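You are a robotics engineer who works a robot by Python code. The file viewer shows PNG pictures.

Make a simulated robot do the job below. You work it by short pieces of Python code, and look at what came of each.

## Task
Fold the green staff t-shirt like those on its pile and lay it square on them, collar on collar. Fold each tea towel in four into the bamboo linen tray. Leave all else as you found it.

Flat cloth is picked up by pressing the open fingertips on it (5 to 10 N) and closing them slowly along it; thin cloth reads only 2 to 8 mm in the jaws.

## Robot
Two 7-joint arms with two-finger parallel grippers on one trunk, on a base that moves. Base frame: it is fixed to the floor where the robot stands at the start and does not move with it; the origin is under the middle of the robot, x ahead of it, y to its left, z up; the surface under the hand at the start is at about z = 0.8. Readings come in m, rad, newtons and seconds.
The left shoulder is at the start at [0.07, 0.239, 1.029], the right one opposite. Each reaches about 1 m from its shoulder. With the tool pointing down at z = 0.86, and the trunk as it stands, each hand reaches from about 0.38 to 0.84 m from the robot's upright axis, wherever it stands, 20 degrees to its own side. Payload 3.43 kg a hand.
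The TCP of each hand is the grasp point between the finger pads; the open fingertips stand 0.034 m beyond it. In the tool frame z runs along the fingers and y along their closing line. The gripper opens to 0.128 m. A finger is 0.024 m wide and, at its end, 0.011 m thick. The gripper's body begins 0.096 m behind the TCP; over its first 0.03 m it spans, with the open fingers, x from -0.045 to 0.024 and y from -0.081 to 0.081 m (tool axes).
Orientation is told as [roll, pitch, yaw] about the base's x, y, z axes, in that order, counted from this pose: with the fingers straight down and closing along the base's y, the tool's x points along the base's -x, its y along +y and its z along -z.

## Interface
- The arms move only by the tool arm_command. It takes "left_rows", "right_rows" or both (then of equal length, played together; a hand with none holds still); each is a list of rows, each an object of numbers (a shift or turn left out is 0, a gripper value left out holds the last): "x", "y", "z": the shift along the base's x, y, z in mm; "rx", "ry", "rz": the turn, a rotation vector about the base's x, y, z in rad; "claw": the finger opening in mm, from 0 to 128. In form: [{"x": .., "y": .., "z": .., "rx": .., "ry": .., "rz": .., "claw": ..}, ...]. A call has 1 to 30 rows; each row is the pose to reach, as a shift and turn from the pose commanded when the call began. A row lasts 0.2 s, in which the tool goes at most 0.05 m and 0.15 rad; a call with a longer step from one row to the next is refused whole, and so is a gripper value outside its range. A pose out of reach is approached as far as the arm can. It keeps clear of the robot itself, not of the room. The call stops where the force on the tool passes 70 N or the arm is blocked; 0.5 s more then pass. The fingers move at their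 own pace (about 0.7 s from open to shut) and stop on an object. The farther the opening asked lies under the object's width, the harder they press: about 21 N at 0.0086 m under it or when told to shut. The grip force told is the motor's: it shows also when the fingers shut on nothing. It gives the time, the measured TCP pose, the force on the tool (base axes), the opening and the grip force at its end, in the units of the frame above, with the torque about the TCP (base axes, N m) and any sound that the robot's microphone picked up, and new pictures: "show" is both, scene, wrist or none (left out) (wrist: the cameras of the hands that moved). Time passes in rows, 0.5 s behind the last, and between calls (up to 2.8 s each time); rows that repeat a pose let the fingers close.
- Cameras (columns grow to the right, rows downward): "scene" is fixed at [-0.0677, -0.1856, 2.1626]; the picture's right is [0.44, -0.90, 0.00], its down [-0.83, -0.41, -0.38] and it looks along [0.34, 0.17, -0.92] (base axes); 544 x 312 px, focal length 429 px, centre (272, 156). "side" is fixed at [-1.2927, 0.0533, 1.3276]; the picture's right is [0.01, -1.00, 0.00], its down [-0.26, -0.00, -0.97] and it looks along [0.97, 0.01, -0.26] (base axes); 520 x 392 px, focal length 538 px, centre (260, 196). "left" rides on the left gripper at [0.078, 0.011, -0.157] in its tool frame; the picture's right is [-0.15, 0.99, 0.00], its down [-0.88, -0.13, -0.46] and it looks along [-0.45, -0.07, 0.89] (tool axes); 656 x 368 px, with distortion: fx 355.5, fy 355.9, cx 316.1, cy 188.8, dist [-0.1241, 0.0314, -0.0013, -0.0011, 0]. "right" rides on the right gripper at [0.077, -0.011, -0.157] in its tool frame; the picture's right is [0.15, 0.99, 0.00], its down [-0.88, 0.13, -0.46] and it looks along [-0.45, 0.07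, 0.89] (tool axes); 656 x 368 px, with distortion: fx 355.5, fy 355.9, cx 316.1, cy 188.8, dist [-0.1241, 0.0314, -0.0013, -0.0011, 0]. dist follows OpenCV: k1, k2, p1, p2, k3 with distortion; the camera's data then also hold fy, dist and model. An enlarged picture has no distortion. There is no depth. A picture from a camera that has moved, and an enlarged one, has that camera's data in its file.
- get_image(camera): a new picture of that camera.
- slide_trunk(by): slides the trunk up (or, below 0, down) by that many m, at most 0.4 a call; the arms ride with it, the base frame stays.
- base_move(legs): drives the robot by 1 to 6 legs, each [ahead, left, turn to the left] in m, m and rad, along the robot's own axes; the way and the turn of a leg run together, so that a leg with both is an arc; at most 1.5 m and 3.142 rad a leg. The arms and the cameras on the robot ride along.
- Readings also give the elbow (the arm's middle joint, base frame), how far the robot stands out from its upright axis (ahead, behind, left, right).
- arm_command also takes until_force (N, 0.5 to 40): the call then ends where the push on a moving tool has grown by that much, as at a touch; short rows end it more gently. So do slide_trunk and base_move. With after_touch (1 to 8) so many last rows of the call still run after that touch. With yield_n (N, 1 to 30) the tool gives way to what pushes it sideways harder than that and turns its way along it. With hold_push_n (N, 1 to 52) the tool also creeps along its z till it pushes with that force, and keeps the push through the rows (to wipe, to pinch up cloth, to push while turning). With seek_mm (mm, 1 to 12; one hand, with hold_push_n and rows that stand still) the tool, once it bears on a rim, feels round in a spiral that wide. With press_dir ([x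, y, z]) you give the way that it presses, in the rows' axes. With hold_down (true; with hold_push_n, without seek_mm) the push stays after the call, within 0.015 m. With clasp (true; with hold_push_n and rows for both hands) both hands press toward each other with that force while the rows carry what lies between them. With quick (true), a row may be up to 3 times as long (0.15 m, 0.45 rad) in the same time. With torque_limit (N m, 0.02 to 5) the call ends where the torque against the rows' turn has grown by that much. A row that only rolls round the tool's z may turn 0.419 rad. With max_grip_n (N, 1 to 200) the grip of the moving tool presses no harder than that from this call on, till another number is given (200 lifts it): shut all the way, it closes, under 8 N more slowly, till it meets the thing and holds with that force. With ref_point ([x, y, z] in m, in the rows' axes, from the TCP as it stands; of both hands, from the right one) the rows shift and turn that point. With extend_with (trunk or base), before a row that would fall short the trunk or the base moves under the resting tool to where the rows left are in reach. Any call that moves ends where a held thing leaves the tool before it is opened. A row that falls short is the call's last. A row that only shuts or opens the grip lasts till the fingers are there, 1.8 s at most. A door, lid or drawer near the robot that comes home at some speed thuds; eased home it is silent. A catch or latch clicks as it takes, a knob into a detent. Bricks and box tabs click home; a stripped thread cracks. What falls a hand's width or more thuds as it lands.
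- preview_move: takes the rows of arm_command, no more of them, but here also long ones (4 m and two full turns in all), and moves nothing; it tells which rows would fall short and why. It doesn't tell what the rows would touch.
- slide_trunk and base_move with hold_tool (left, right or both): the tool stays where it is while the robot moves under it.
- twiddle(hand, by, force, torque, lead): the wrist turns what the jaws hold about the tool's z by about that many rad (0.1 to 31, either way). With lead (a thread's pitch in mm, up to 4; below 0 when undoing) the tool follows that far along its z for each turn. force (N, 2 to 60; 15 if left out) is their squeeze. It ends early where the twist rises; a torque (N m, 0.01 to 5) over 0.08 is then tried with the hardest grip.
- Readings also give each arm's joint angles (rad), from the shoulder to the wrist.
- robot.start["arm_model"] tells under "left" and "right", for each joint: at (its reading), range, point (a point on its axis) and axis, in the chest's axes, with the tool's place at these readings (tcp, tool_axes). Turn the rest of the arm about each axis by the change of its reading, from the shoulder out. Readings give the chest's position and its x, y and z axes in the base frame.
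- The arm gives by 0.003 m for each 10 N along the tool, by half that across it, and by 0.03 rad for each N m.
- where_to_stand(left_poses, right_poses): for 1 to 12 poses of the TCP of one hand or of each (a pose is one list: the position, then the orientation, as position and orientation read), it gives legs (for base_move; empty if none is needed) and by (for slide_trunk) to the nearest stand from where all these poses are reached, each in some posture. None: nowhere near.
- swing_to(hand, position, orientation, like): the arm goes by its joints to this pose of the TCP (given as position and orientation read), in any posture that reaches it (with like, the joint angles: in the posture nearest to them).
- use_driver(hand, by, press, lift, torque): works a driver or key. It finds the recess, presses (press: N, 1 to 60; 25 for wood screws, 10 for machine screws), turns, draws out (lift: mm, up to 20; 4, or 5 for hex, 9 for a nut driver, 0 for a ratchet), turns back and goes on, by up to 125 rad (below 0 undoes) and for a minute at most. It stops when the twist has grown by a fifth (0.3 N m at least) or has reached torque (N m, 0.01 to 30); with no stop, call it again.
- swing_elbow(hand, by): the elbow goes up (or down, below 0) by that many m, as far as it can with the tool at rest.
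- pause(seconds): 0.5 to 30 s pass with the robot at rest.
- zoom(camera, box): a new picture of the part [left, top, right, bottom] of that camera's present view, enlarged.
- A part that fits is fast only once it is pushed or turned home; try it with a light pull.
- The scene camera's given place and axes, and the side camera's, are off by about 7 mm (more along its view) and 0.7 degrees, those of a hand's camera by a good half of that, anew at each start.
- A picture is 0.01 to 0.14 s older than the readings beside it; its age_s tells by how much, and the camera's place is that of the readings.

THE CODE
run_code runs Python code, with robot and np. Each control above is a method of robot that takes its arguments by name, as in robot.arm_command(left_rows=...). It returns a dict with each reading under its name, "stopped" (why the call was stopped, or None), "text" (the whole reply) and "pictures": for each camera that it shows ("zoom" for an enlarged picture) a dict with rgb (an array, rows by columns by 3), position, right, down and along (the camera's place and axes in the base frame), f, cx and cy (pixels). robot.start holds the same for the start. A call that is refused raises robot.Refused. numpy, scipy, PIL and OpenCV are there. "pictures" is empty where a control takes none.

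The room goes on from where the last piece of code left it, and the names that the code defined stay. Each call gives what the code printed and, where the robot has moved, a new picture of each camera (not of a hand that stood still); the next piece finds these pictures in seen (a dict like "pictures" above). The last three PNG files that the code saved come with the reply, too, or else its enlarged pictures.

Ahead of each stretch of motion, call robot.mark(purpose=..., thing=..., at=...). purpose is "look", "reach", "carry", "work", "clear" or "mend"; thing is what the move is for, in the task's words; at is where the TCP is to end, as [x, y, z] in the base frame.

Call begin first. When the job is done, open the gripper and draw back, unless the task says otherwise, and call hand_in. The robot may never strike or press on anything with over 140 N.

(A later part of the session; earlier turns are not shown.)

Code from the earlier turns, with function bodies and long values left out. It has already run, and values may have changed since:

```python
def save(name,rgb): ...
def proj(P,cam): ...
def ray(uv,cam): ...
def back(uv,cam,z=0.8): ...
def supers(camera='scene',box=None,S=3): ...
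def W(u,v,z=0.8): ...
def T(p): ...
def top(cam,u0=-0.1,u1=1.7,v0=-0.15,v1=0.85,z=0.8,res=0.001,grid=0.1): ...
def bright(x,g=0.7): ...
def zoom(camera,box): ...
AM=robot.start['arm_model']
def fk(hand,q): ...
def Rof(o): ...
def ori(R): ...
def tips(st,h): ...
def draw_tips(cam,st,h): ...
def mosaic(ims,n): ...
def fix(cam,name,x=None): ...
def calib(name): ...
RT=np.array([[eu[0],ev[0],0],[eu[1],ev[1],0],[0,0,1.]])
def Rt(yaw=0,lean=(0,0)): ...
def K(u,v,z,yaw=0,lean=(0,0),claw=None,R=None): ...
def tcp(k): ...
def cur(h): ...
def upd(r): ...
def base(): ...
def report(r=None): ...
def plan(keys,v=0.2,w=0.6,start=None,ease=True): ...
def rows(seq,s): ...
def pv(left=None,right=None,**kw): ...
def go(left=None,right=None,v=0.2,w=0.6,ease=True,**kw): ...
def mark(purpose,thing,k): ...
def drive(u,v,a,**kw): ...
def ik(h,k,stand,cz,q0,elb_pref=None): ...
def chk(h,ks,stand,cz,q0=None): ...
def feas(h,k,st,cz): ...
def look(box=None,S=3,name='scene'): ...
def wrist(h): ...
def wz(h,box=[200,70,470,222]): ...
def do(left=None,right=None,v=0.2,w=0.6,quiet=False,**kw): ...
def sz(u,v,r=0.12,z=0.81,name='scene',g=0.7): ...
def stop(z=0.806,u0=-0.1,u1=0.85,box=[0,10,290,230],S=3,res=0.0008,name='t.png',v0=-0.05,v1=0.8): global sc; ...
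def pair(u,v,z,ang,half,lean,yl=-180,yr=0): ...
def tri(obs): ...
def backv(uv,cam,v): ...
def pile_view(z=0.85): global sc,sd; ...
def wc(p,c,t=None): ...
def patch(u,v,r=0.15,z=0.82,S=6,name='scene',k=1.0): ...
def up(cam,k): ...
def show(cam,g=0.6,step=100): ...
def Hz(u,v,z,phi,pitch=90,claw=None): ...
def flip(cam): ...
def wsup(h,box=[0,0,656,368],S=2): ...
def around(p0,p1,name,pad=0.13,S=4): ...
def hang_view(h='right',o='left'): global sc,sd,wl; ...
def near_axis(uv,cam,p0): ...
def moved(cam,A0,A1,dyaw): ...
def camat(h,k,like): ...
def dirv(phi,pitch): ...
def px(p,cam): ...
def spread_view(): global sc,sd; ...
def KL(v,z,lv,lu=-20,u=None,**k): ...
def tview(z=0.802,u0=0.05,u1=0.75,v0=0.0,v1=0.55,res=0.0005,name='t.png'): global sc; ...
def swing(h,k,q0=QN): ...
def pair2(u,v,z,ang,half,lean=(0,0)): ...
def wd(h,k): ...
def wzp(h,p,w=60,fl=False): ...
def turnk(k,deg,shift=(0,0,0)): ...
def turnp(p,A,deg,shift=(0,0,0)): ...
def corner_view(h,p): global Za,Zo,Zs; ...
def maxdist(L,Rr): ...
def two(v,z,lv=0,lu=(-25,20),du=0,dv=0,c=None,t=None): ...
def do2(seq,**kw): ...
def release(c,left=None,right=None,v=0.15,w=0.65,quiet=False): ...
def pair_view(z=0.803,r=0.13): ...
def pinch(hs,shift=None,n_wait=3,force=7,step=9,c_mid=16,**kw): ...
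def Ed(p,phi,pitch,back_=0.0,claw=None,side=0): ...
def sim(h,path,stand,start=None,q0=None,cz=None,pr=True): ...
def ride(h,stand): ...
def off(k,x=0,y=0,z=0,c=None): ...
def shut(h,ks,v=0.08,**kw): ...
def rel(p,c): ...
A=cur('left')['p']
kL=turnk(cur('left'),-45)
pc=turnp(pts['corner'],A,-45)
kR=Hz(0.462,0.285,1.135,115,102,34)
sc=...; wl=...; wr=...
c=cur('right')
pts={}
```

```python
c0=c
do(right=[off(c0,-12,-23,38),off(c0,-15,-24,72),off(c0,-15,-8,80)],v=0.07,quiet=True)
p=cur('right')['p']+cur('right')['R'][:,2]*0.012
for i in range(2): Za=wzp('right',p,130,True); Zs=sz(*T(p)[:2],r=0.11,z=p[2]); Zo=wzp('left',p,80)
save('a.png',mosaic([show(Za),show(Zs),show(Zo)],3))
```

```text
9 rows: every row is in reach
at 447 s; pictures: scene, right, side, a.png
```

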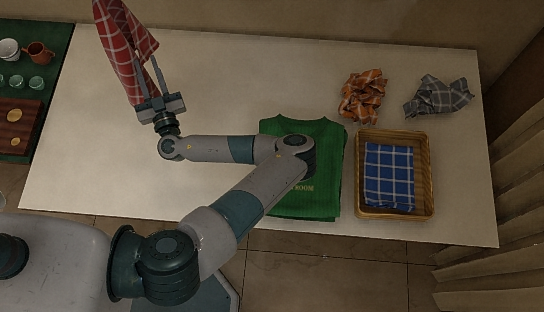

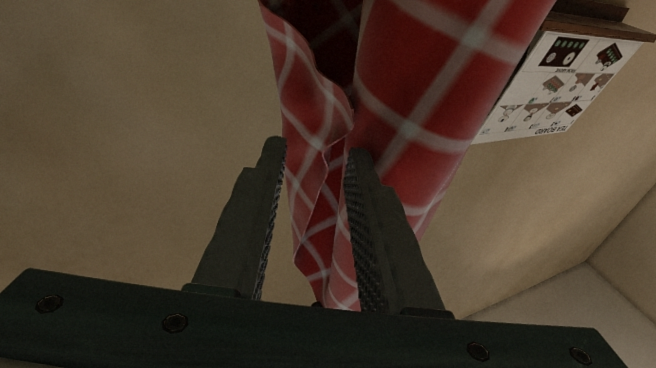

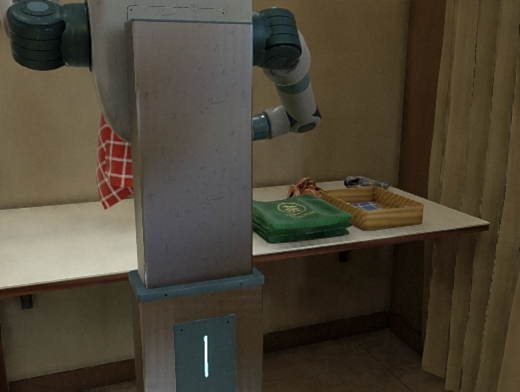

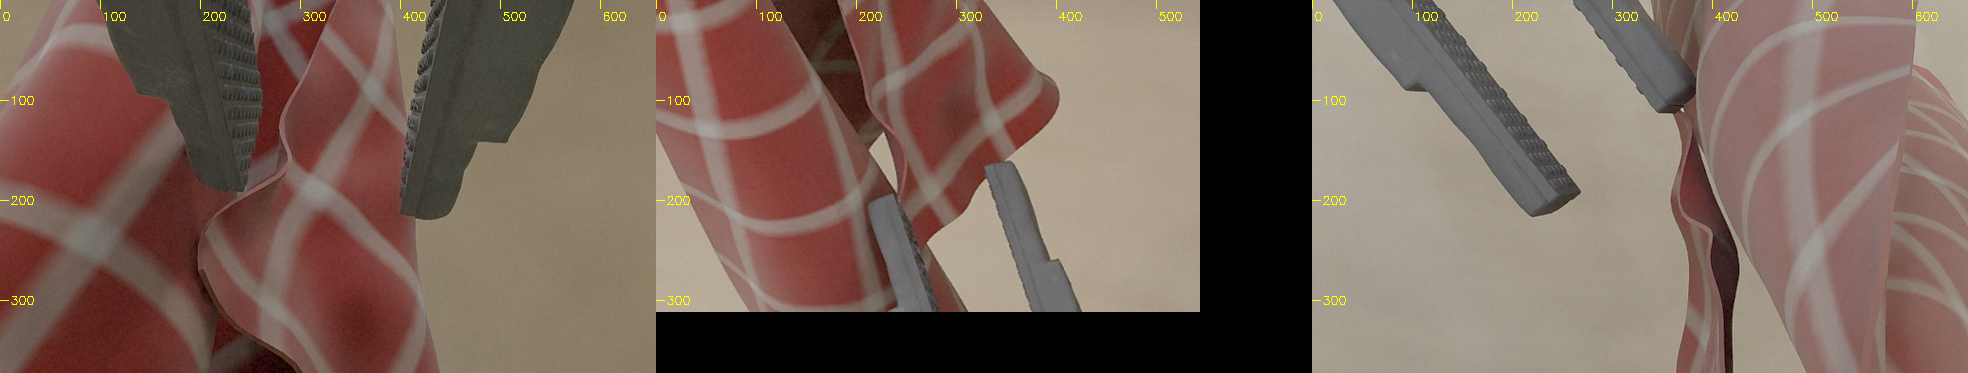

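```python
c=cur('right')
for n,obs in [('bump',[((291,160),Za),((249,165),Zs),((367,205),Zo)]),('s6',[((281,125),Za),((213,105),Zs),((398,232),Zo)]),('s7',[((203,228),Za),((378,125),Zo)]),('corner',[((202,270),Za),((365,108),Zo)]),('x1',[((270,312),Za),((275,205),Zs)]),('x6',[((310,190),Za),((236,98),Zs)])]:
    p,e=tri([(np.array(a),cam) for a,cam in obs]); pts[n]=p; print(n,T(p).round(3),rel(p,c),np.round(e).tolist())
```

```text
bump [0.423 0.365 1.174] [-4.4  8.8 15.3] [[5.0, 6.0], [0.0, -11.0], [-1.0, -19.0]]
s6 [0.414 0.373 1.194] [-22.   14.   30.2] [[9.0, 1.0], [0.0, -2.0], [6.0, -9.0]]
s7 [0.414 0.352 1.148] [18.7 22.1  2. ] [[18.0, 1.0], [10.0, -10.0]]
corner [0.418 0.349 1.136] [30.1 19.6 -5. ] [[16.0, 1.0], [8.0, -9.0]]
x1 [0.421 0.369 1.136] [33.6  8.7 11.2] [[-1.0, -0.0], [1.0, -0.0]]
x6 [0.416 0.385 1.181] [-6.8  6.4 37.5] [[-1.0, -0.0], [1.0, -0.0]]
at 447 s; pictures: none, as the robot has not moved
```

```python
r=shut('right',[off(c,-9,2,5),off(c,-9,2,36),off(c,6,2,33),off(c,20,2,21)],v=0.06); report(r)
p=cur('right')['p']
for i in range(2): Za=wzp('right',p,130,True); Zs=sz(*T(p)[:2],r=0.11,z=p[2]); Zo=wzp('left',p,80)
save('a.png',mosaic([show(Za),show(Zs),show(Zo)],3))
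```

```text
> right joints allow a turn about the tool's z of: [3.665, -5.411]
left tip [0.38   0.3801 1.385 ] zdir [-0.08  0.07 -0.99] ydir [-1.    0.04  0.08] gap 0.002 grip 20.9 F [-0.5  0.3 -0.8] elb [0.15 0.13 1.61] q [ 2.15  0.14 -1.85  1.12  2.06 -1.68  0.87]
right tip [0.4244 0.3768 1.1511] zdir [-0.42  0.88  0.21] ydir [-0.9  -0.43  0.  ] gap 0.002 grip 21.3 F [ 2.1 -1.  -3.4] elb [0.86 0.09 1.18] q [ 1.03  0.57 -1.73  1.99 -0.94 -1.15  1.89]
base [ 0.416 -0.3   -0.244] chest z 1.3774 t 450.2
at 453 s; pictures: scene, right, side, a.png
```

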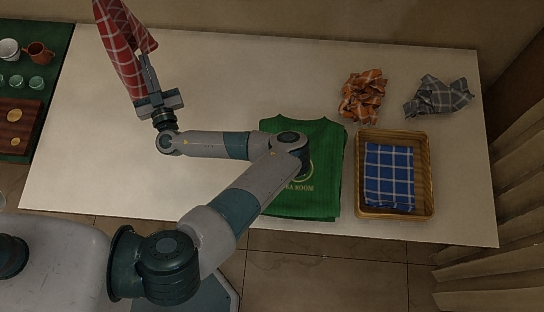

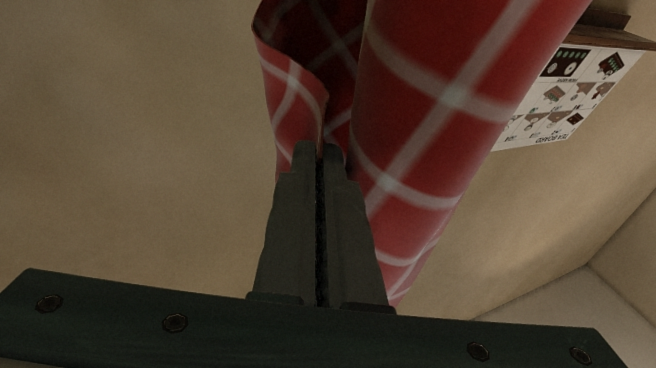

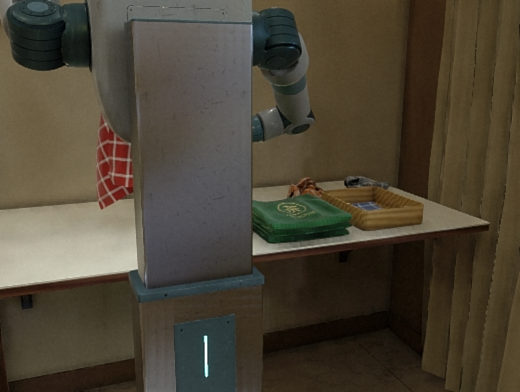

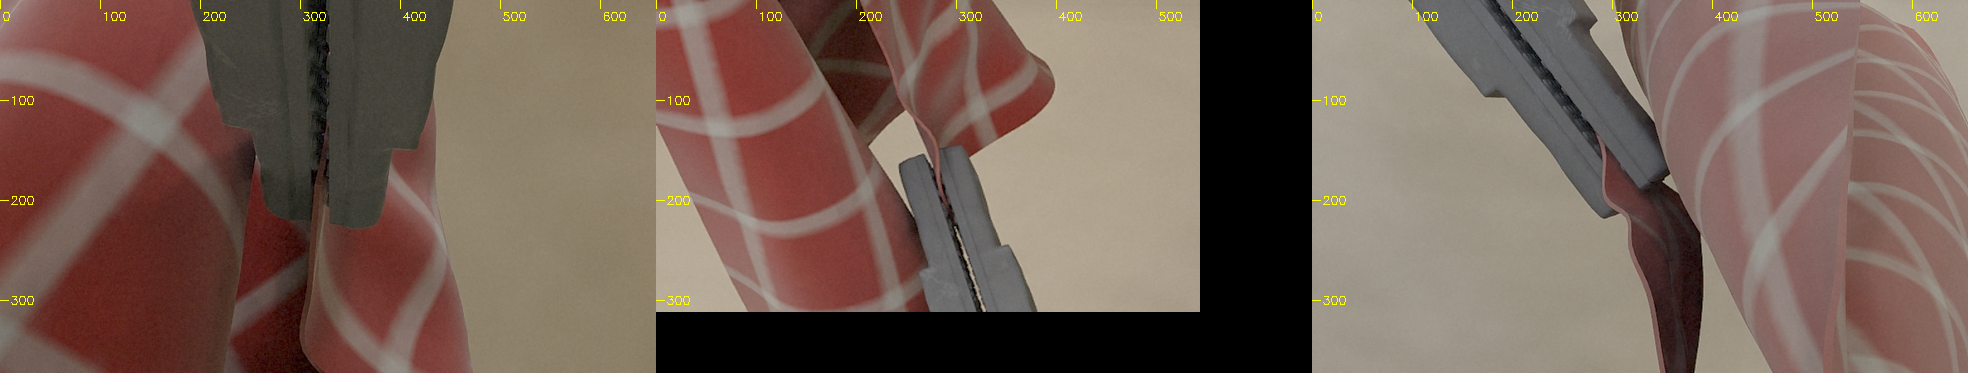

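```python
uL,uR=0.297,0.540
L=[K(0.365,0.375,1.37,yaw=-25,lean=(-2,-4)),K(0.335,0.355,1.335,yaw=-50,lean=(-8,-2)),K(0.305,0.32,1.30,yaw=-75,lean=(-14,0)),K(uL,0.27,1.28,yaw=-90,lean=(-18,0))]
R_=[Hz(0.465,0.37,1.16,125,92),Hz(0.50,0.355,1.18,142,70),Hz(0.53,0.32,1.225,162,44),K(uR,0.27,1.28,yaw=90,lean=(15,0))]
print(maxdist(L,R_)); sim('left',L,base()); sim('right',R_,base())
mark('work','red tea towel',R_[-1])
do(L,R_,v=0.15,w=0.6)
spread_view(); spread_view()
```

```text
0.24300000000000008
(np.float64(0.41619431803156287), np.float64(-0.30033271772859227), np.float64(-0.24361109156854913)) n 15 err 0.000 dq 0.10 |q6|min 1.42 elbow u -0.07..0.15 zmin 1.48 end [ 1.88  0.71 -1.58  1.81  1.98 -1.42 -0.45]
(np.float64(0.41619431803156287), np.float64(-0.30033271772859227), np.float64(-0.24361109156854913)) n 17 err 0.000 dq 0.17 |q6|min 0.06 elbow u 0.81..0.97 zmin 1.20 end [ 2.48  0.4  -2.51  1.8  -0.53  0.91  2.21]
19 rows: every row is in reach
  > left joints allow a turn about the tool's z of: [2.618, -4.014]
  > right joints allow a turn about the tool's z of: [0.698, -5.76]
left tip [0.298  0.2691 1.2801] zdir [ 0.32 -0.01 -0.95] ydir [ 0.01  1.   -0.  ] gap 0.002 grip 21.0 F [-1.1  0.7 -0.8] elb [-0.08  0.1   1.49] q [ 1.89  0.72 -1.58  1.83  2.   -1.41 -0.44]
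right tip [0.5402 0.2705 1.2806] zdir [-0.26  0.   -0.97] ydir [ 0. -1. -0.] gap 0.002 grip 20.8 F [-3.3 -0.8 -0.2] elb [0.83 0.04 1.66] q [ 2.44  0.47 -2.41  1.82 -0.65  0.96  2.32]
base [ 0.416 -0.3   -0.244] chest z 1.3773 t 459.0
at 461 s; pictures: scene, right, left, side, a.png, b.png
```

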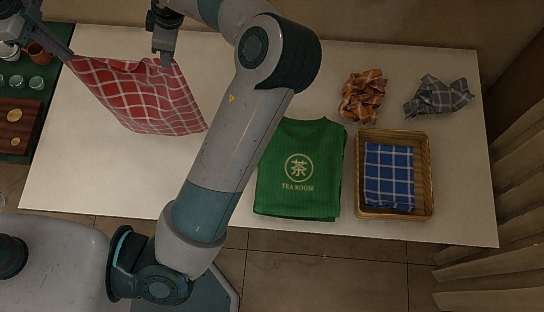

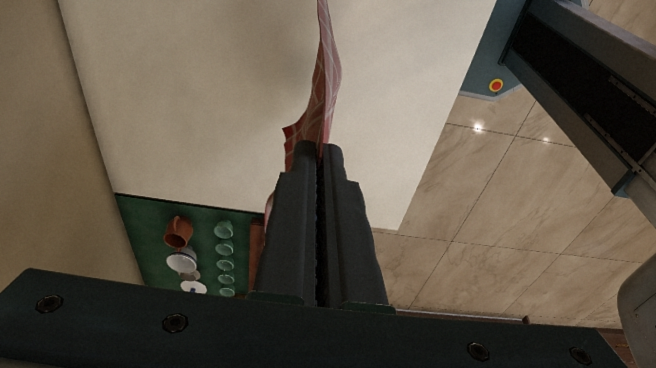

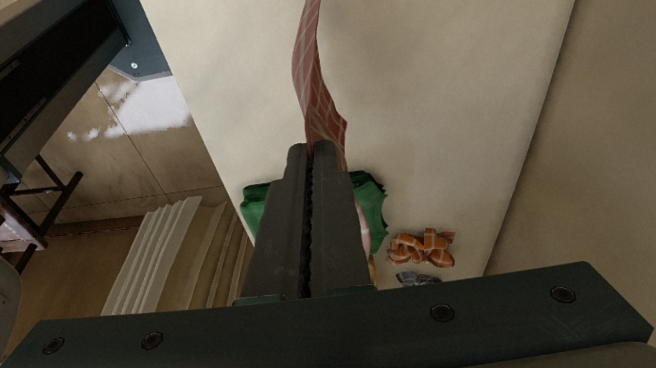

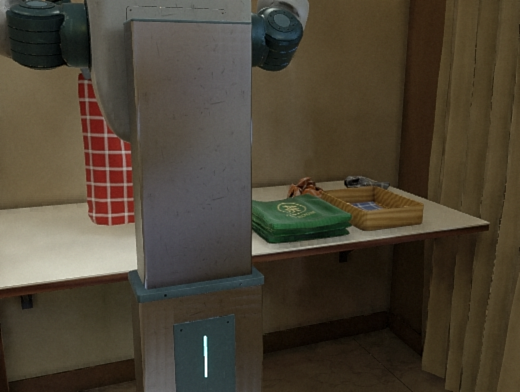

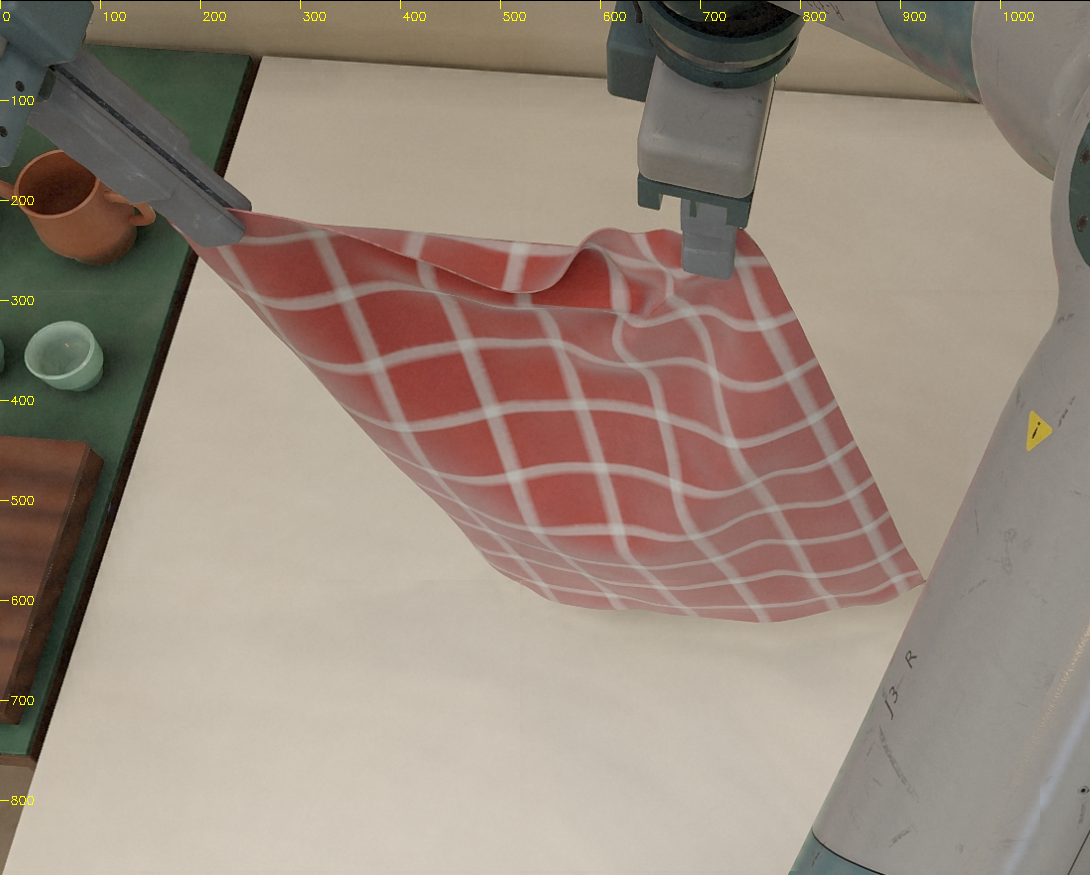

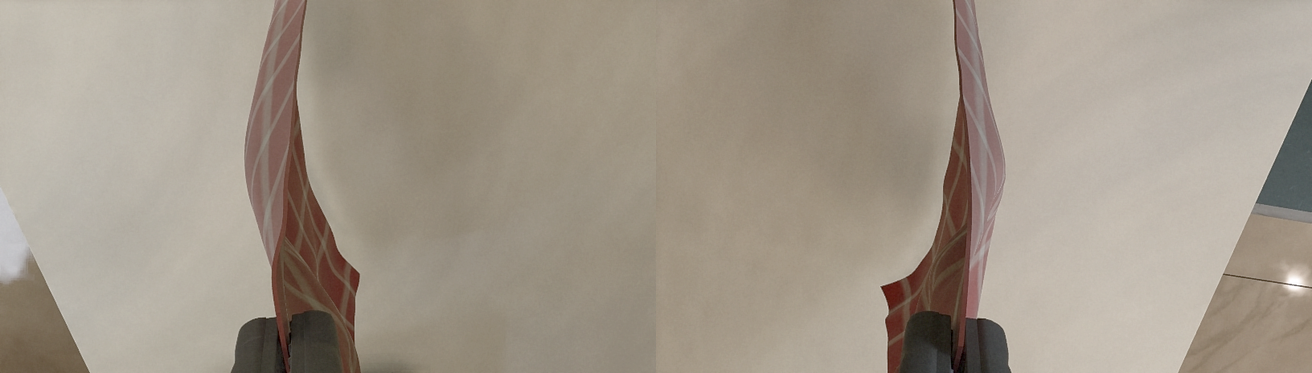

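```python
wl=wrist('left'); wr=wrist('right')
def onv(uv,cam,v):
    d=ray(np.array(uv),cam); dv=(RT.T@d)[1]; return T(cam['position']+d*(v-T(cam['position'])[1])/dv)
for n,uv in [('TLc',(172,218)),('s1',(215,235)),('s2',(318,232)),('s3',(413,235)),('s7',(742,232)),('TR',(760,240)),('BR',(927,581)),('b7',(905,587)),('b6',(835,610)),('b5',(765,622)),('b4',(693,614)),('b3',(622,609)),('b2',(553,600))]:
    print(n,onv(uv,sc,0.27).round(3))
for i in range(2): sd=sz(0.35,0.27,r=0.16,z=0.9,name='side')
save('a.png',show(up(sd,2)))
p=[W(0.3,0.27,z) for z in(0.80,0.82,0.84,0.86)]; print([2*np.array(px(q,sd)) for q in p])
```

```text
TLc [0.271 0.27  1.281]
s1 [0.287 0.27  1.269]
s2 [0.344 0.27  1.278]
s3 [0.393 0.27  1.281]
s7 [0.562 0.27  1.303]
TR [0.57  0.27  1.297]
BR [0.599 0.27  0.925]
b7 [0.583 0.27  0.914]
b6 [0.529 0.27  0.869]
b5 [0.475 0.27  0.841]
b4 [0.427 0.27  0.845]
b3 [0.377 0.27  0.845]
b2 [0.331 0.27  0.851]
[array([374, 734]), array([370, 670]), array([366, 606]), array([360, 542])]
at 461 s; pictures: a.png
```

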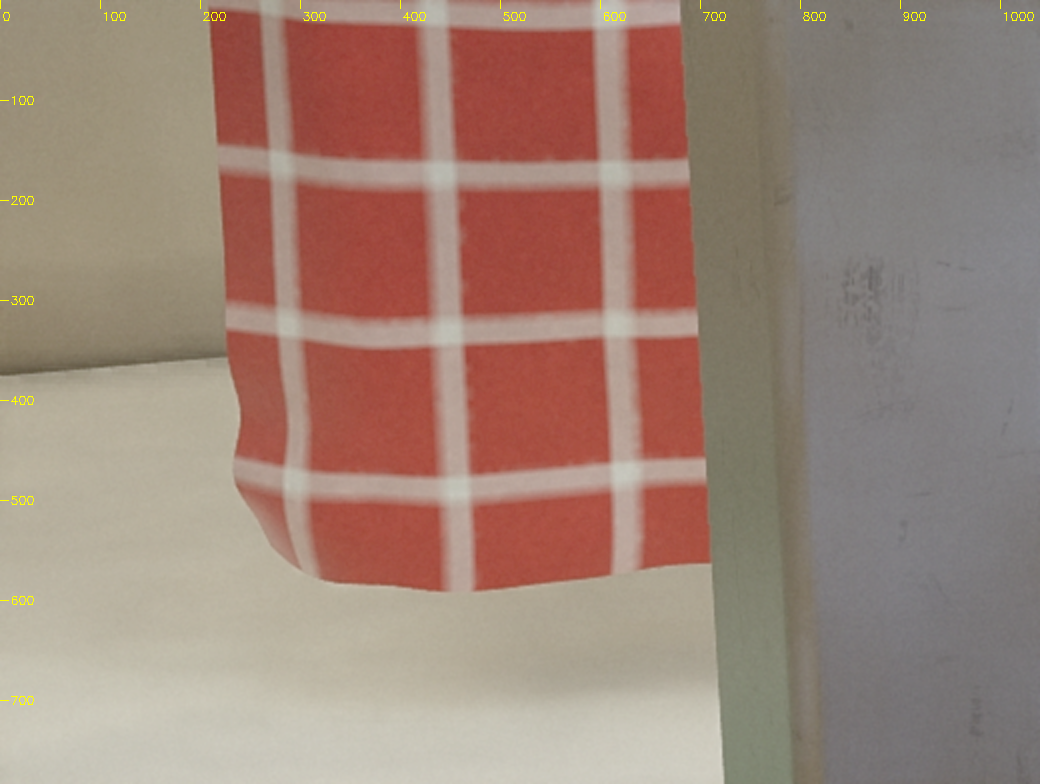

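```python
uL,uR=0.282,0.557; LU=(-18,15)
seq=[two(0.21,1.275,lu=LU),two(0.15,1.262,lv=3,lu=LU)]
lay=[two(0.158,1.25,4,LU),two(0.19,1.222,6,LU),two(0.25,1.165,8,LU),two(0.34,1.08,8,LU),two(0.43,1.0,4,LU),two(0.475,0.97,0,LU)]
fb=[two(0.44,1.0,-10,LU),two(0.36,1.0,-25,LU),two(0.27,0.94,-42,LU),two(0.21,0.85,-52,LU),two(0.195,0.82,-52,LU)]
al=seq+lay+fb
sim('left',[s[0] for s in al],base()); sim('right',[s[1] for s in al],base()); pv([s[0] for s in al],[s[1] for s in al])
mark('work','red tea towel',seq[-1][1])
do2(seq,v=0.12)
spread_view(); spread_view()
```

```text
(np.float64(0.41619431803156287), np.float64(-0.30033271772859227), np.float64(-0.24361109156854913)) n 27 err 0.000 dq 0.31 |q6|min 0.90 elbow u -0.12..0.06 zmin 1.11 end [ 0.62  0.78 -1.74  2.05 -0.51 -1.08  0.41]
(np.float64(0.41619431803156287), np.float64(-0.30033271772859227), np.float64(-0.24361109156854913)) n 27 err 0.016 dq 0.89 |q6|min 0.39 elbow u 0.52..0.94 zmin 0.97 end [-0.34 -0.34  0.18  2.06 -2.77  0.9   1.05]
27 rows: right hand would fall short: row 23, 24, 25, 26, 27 (row 23: joint 5, 7 at its end (1 is at the shoulder); short by 0.034 m and 0.07 rad; another posture of the arm reaches the last pose; with extend_with the robot looks for a place from which the rows are in reach)
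7 rows: every row is in reach
  > left joints allow a turn about the tool's z of: [2.967, -3.665]
  > right joints allow a turn about the tool's z of: [0.524, -5.934]
left tip [0.282  0.1499 1.2618] zdir [ 0.3  -0.05 -0.95] ydir [ 0.    1.   -0.05] gap 0.002 grip 20.9 F [-0.5  0.9 -0.7] elb [-0.12  0.06  1.48] q [ 1.92  0.85 -1.57  2.2   2.02 -1.36 -0.21]
right tip [0.5575 0.1498 1.2619] zdir [-0.26 -0.05 -0.96] ydir [ 0.   -1.    0.05] gap 0.002 grip 20.8 F [-3.8 -0.4 -0.3] elb [0.9  0.   1.64] q [ 2.48  0.66 -2.3   2.18 -0.83  0.95  2.62]
base [ 0.416 -0.3   -0.244] chest z 1.3775 t 462.8
at 467 s; pictures: scene, right, left, side, a.png, b.png
```

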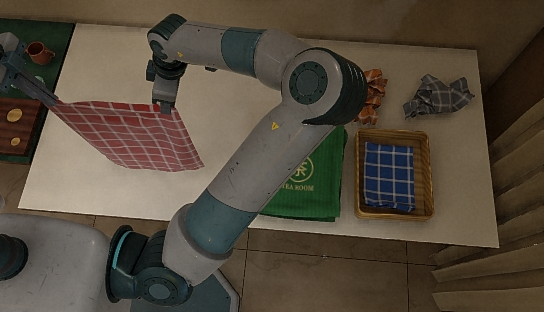

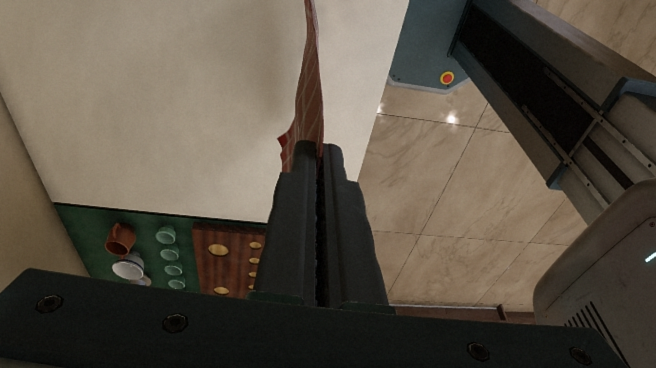

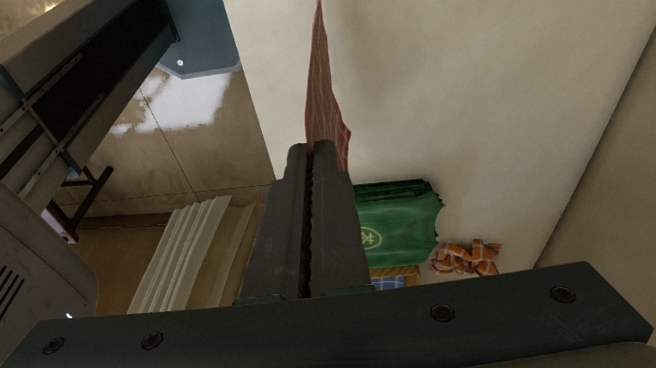

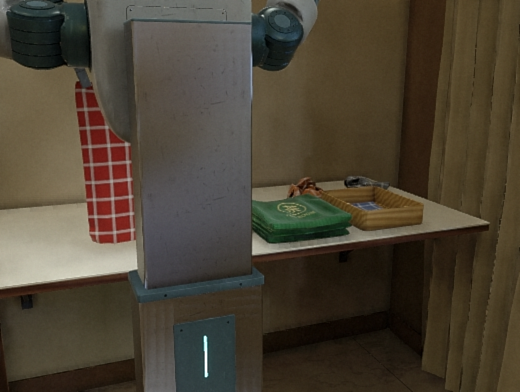

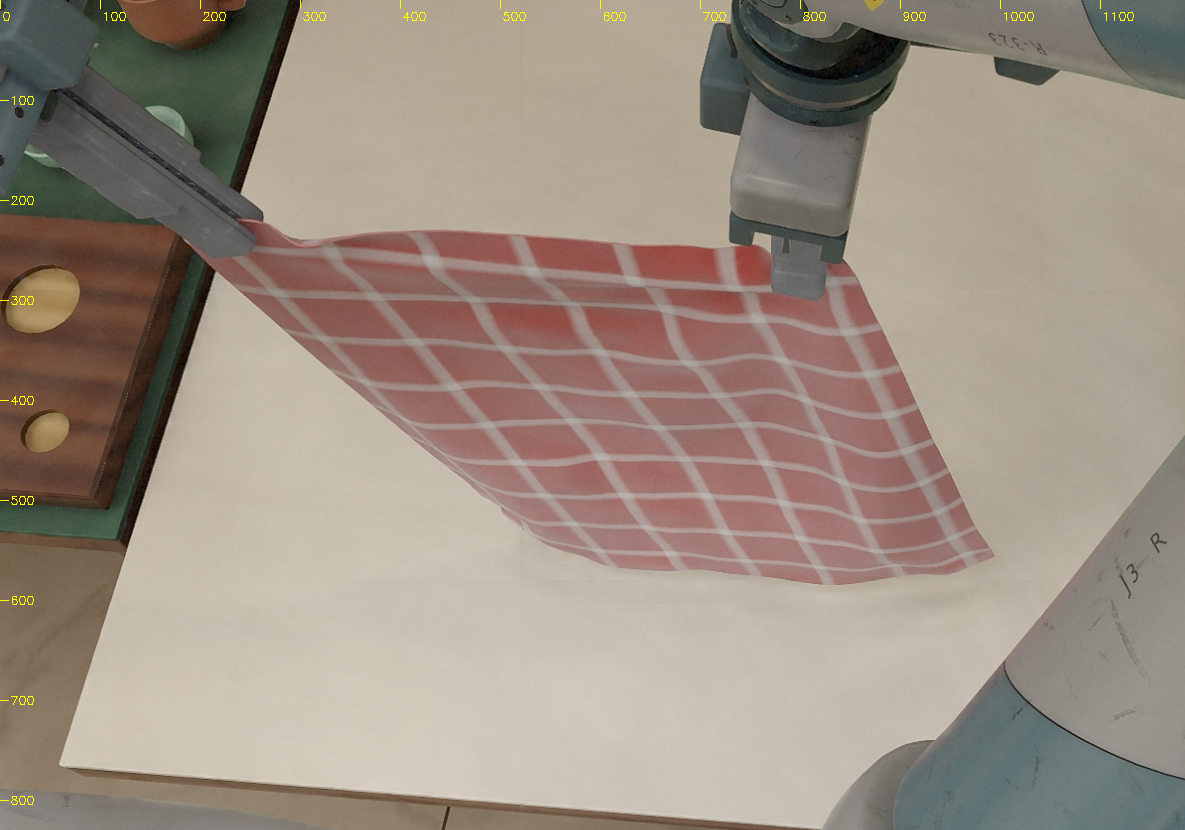

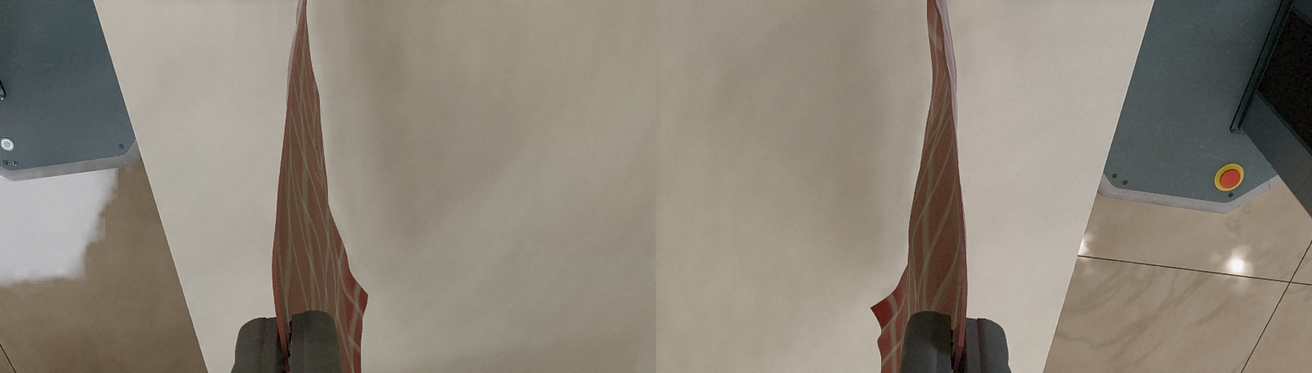

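```python
import io,contextlib
def pvq(L,R_):
    with contextlib.redirect_stdout(io.StringIO()): return pv(L,R_)
def mk(lr,lf,yaw=90):
    out=[]
    for v,z,lv,f in [(0.158,1.25,4,0),(0.19,1.222,6,0),(0.25,1.165,8,0),(0.34,1.08,8,0),(0.43,1.0,4,0),(0.475,0.97,0,0),(0.44,1.0,0.2*lf,.2),(0.36,1.0,0.5*lf,.5),(0.27,0.94,0.8*lf,.8),(0.21,0.85,lf,1),(0.195,0.82,lf,1)]:
        out.append((K(uL,v,z,yaw=-90,lean=(-18,lv)),K(uR,v,z,yaw=90+f*(yaw-90),lean=(15+f*(lr-15),lv))))
    return out
for lr,lf in[(15,-25),(15,-32),(15,-40),(28,-32),(28,-40),(0,-32),(0,-40),(40,-40)]:
    al=mk(lr,lf); print(lr,lf,pvq([s[0] for s in al],[s[1] for s in al])[:150]); sim('right',[s[1] for s in al],base())
print(AM['right']['range'])
```

```text
15 -25 every row is in reach
(np.float64(0.41619431803156287), np.float64(-0.30033271772859227), np.float64(-0.24361109156854913)) n 23 err 0.000 dq 0.59 |q6|min 0.42 elbow u 0.74..0.94 zmin 1.12 end [ 0.63  0.78 -1.38  2.07 -2.75  1.1   2.95]
15 -32 right hand would fall short: row 22, 23 (row 22: joint 5 at its end (1 is at the shoulder); short by 0.017 m and 0.0 rad; another posture of the arm r
(np.float64(0.41619431803156287), np.float64(-0.30033271772859227), np.float64(-0.24361109156854913)) n 23 err 0.009 dq 0.51 |q6|min 0.42 elbow u 0.74..0.94 zmin 1.00 end [ 0.05  0.53 -0.61  2.09 -2.81  1.2   2.33]
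15 -40 right hand would fall short: row 20, 21, 22, 23 (row 20: joint 5 at its end (1 is at the shoulder); short by 0.007 m and 0.017 rad; another posture of
(np.float64(0.41619431803156287), np.float64(-0.30033271772859227), np.float64(-0.24361109156854913)) n 23 err 0.015 dq 0.70 |q6|min 0.41 elbow u 0.53..0.94 zmin 0.96 end [-0.24 -0.31  0.22  2.09 -2.81  1.2   1.14]
28 -32 every row is in reach
(np.float64(0.41619431803156287), np.float64(-0.30033271772859227), np.float64(-0.24361109156854913)) n 23 err 0.000 dq 0.58 |q6|min 0.34 elbow u 0.75..0.97 zmin 1.09 end [ 0.32  0.83 -1.08  2.04 -2.81  0.76  2.79]
28 -40 every row is in reach
(np.float64(0.41619431803156287), np.float64(-0.30033271772859227), np.float64(-0.24361109156854913)) n 23 err 0.000 dq 0.56 |q6|min 0.31 elbow u 0.75..0.97 zmin 1.01 end [-0.08  0.6  -0.58  2.04 -2.81  0.77  2.33]
0 -32 right hand would fall short: row 22, 23 (row 22: joint 5, 7 at its end (1 is at the shoulder); short by 0.033 m and 0.035 rad; another posture of the 
(np.float64(0.41619431803156287), np.float64(-0.30033271772859227), np.float64(-0.24361109156854913)) n 23 err 0.019 dq 0.62 |q6|min 0.52 elbow u 0.74..0.90 zmin 1.10 end [ 0.67  0.64 -1.42  2.07 -2.81  1.44  2.95]
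0 -40 right hand would fall short: row 20, 21, 22, 23 (row 20: joint 5, 7 at its end (1 is at the shoulder); short by 0.017 m and 0.035 rad; another posture
(np.float64(0.41619431803156287), np.float64(-0.30033271772859227), np.float64(-0.24361109156854913)) n 23 err 0.040 dq 0.62 |q6|min 0.52 elbow u 0.75..0.90 zmin 1.11 end [ 0.7   0.66 -1.45  2.07 -2.81  1.4   2.95]
40 -40 every row is in reach
(np.float64(0.41619431803156287), np.float64(-0.30033271772859227), np.float64(-0.24361109156854913)) n 23 err 0.000 dq 0.63 |q6|min 0.22 elbow u 0.75..0.99 zmin 1.07 end [ 0.12  0.83 -0.91  1.93 -2.81  0.36  2.66]
[[-1.15192, 2.96706], [-0.40143, 2.56563], [-2.56563, 2.56563], [0.03491, 2.51327], [-2.86234, 2.86234], [-2.00713, 2.00713], [-3.00197, 3.00197]]
at 467 s; pictures: scene, side
```

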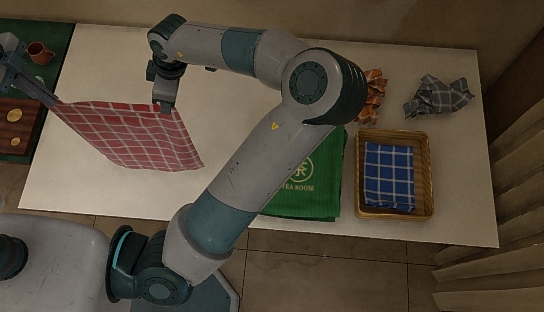

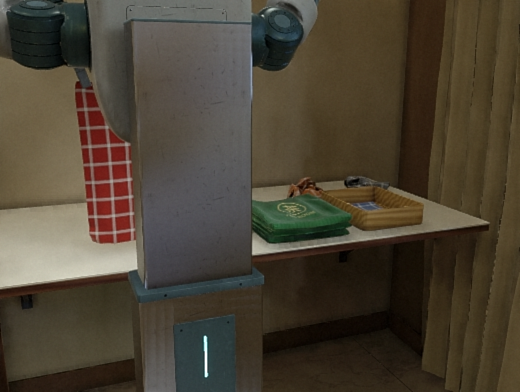

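```python
al=mk(28,-34)
mark('work','red tea towel',al[5][1])
do2(al[:6],v=0.14)
tview(); tview()
wl=wrist('left'); wr=wrist('right')
save('b.png',mosaic([top(wl,0.22,0.64,0.08,0.45,z=0.803,res=0.0005,grid=0.02),top(wr,0.22,0.64,0.08,0.45,z=0.803,res=0.0005,grid=0.02)],2))
```

```text
17 rows: every row is in reach
  > left joints allow a turn about the tool's z of: [1.745, -4.189]
  > right joints allow a turn about the tool's z of: [1.222, -5.061]
left tip [0.2812 0.4752 0.9701] zdir [ 0.31 -0.   -0.95] ydir [ 0.  1. -0.] gap 0.002 grip 20.7 F [-1.1 -0.3 -0.9] elb [0.05 0.17 1.31] q [ 1.4   0.38 -1.66  0.92  1.82 -1.19 -1.1 ]
right tip [0.5567 0.4746 0.9696] zdir [-0.26 -0.   -0.97] ydir [ 0. -1.  0.] gap 0.002 grip 20.6 F [-4.  -1.  -0.1] elb [0.76 0.18 1.36] q [ 1.58  0.3  -2.13  0.92 -0.94  1.02  1.98]
base [ 0.416 -0.3   -0.244] chest z 1.3769 t 470.6
at 471 s; pictures: scene, right, left, side, t.png, b.png
```

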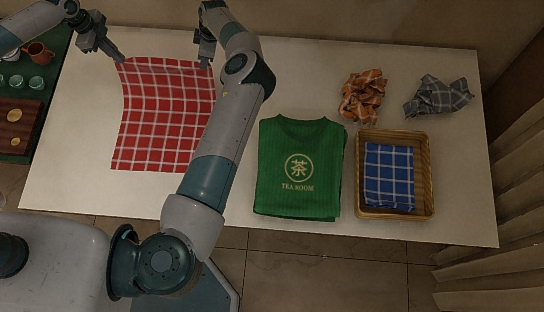

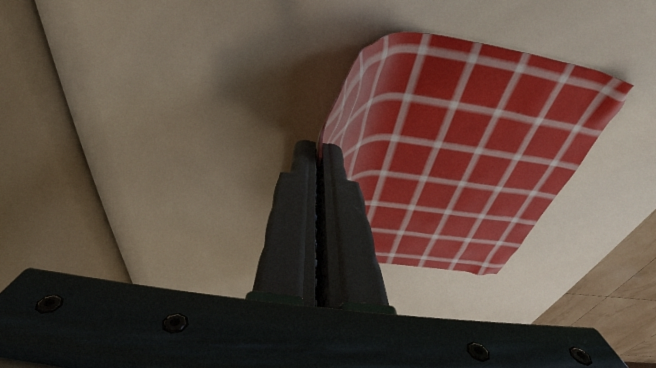

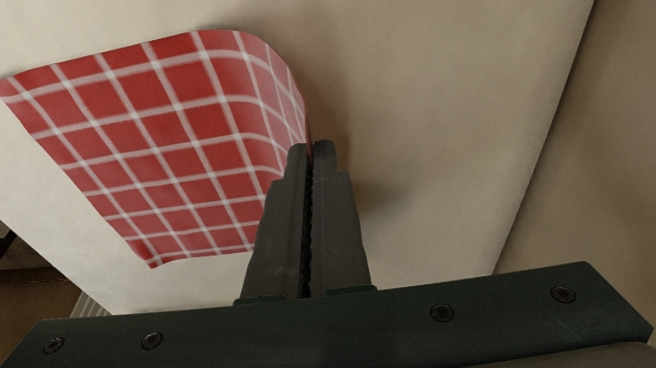

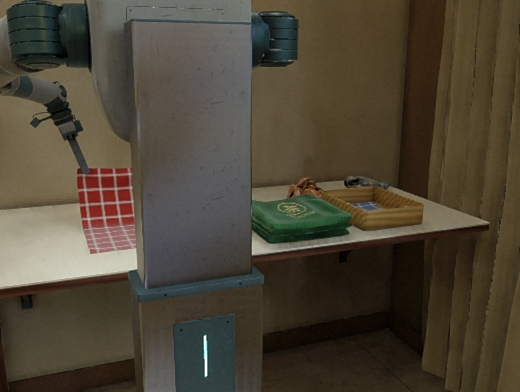

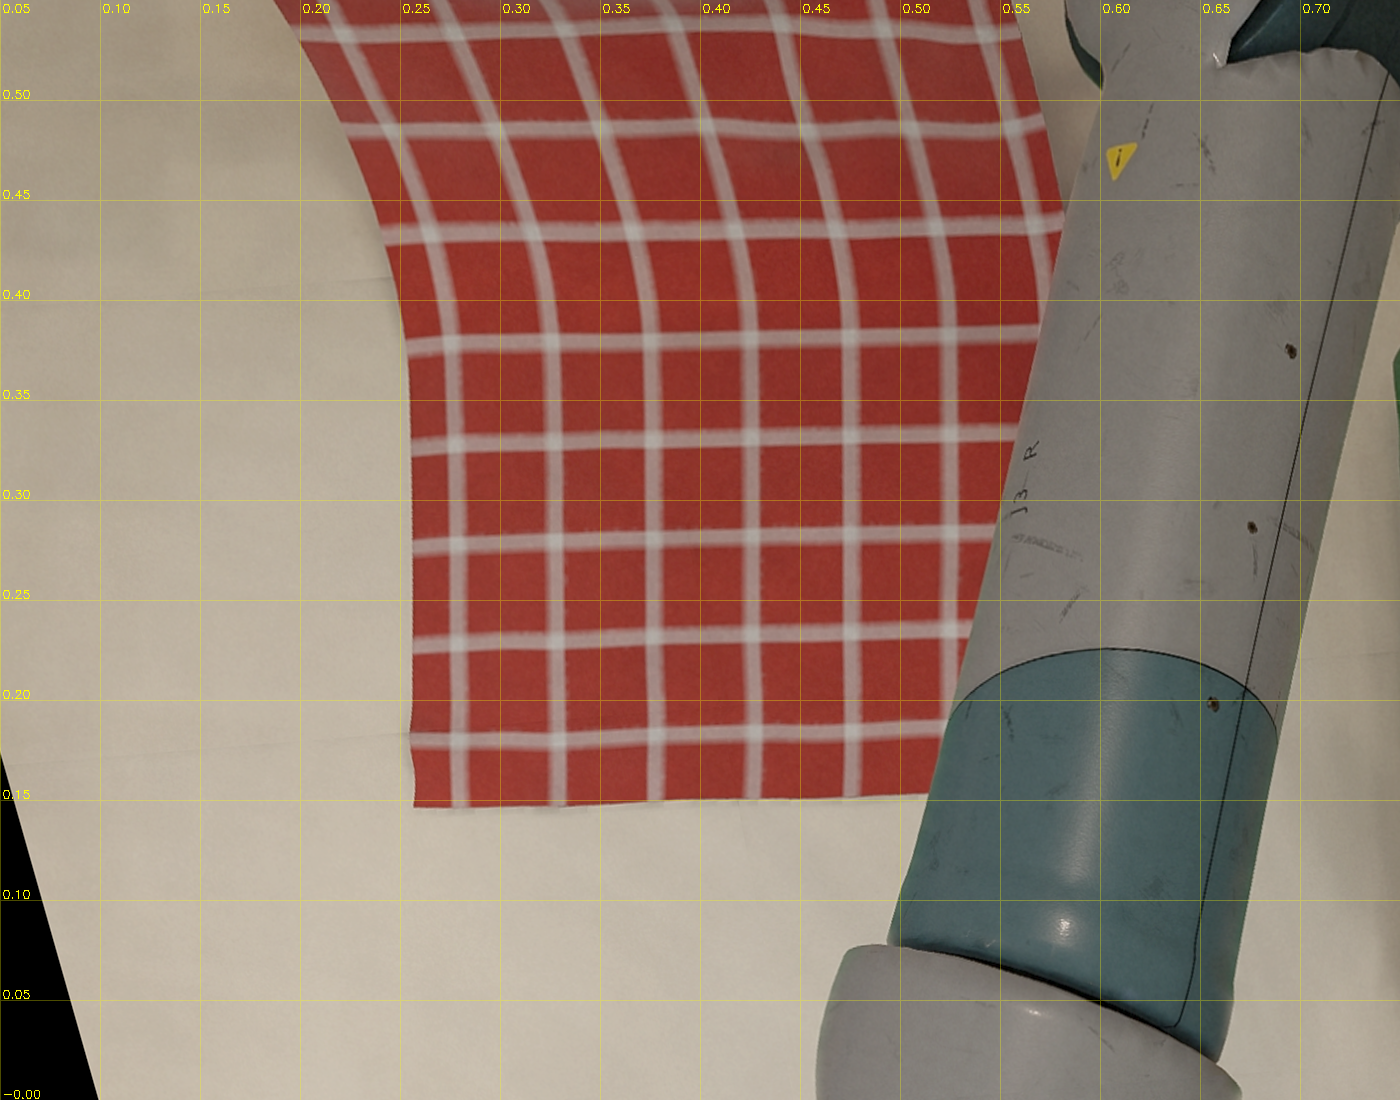

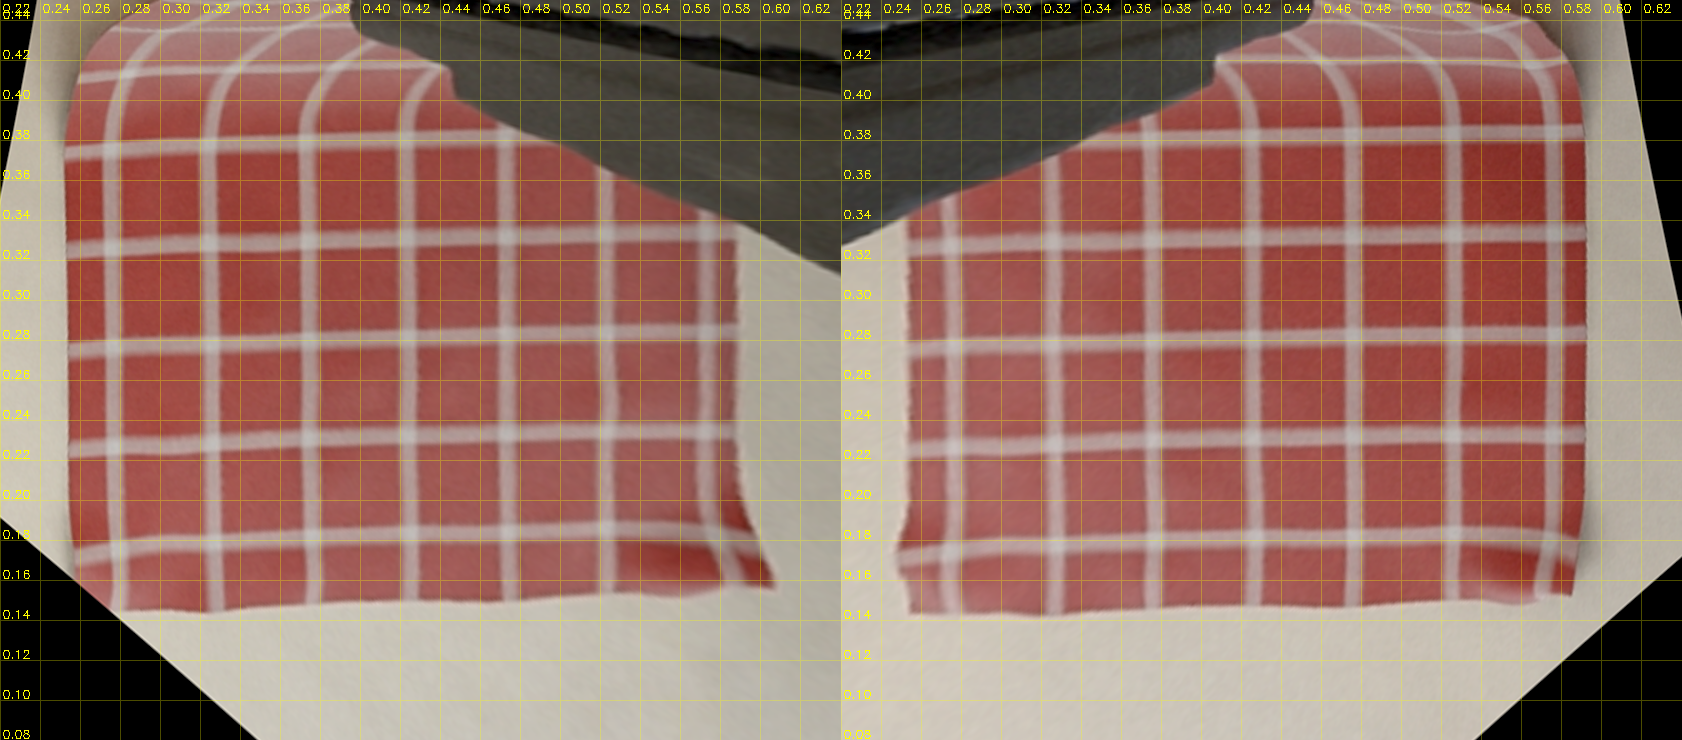

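```python
def fr(v,z,lv,f,dv=0.004): return (K(uL-0.001*f,v-dv*f,z,yaw=-90,lean=(-18,lv)),K(uR+0.001*f,v+dv*f,z,yaw=90,lean=(15+13*f,lv)))
fb=[fr(0.44,0.985,-7,.2),fr(0.36,0.99,-17,.5),fr(0.27,0.945,-27,.8),fr(0.205,0.865,-34,1),fr(0.181,0.822,-34,1)]
mark('work','red tea towel',fb[-1][1])
do2(fb,v=0.14)
tview(); tview()
wl=wrist('left'); wr=wrist('right')
save('b.png',mosaic([top(wl,0.22,0.64,0.08,0.45,z=0.805,res=0.0005,grid=0.02),top(wr,0.22,0.64,0.08,0.45,z=0.805,res=0.0005,grid=0.02)],2))
```

```text
16 rows: every row is in reach
  > left joints allow a turn about the tool's z of: [3.84, -4.712]
  > right joints allow a turn about the tool's z of: [1.571, -5.76]
left tip [0.281  0.1772 0.8223] zdir [ 0.3   0.55 -0.78] ydir [-0.09  0.83  0.55] gap 0.002 grip 20.9 F [-1.7  0.4 -0.5] elb [-0.11  0.01  1.17] q [ 0.87  0.81 -1.87  2.15 -0.02 -1.01  0.31]
right tip [0.5582 0.1852 0.8221] zdir [-0.45  0.53 -0.72] ydir [-0.14 -0.83 -0.53] gap 0.002 grip 20.5 F [-3.2 -2.1 -0.7] elb [ 0.95 -0.15  1.08] q [ 0.2   0.82 -0.98  2.08 -2.86  0.76  2.74]
base [ 0.416 -0.3   -0.244] chest z 1.3774 t 475.7
at 476 s; pictures: scene, right, left, side, t.png, b.png
```

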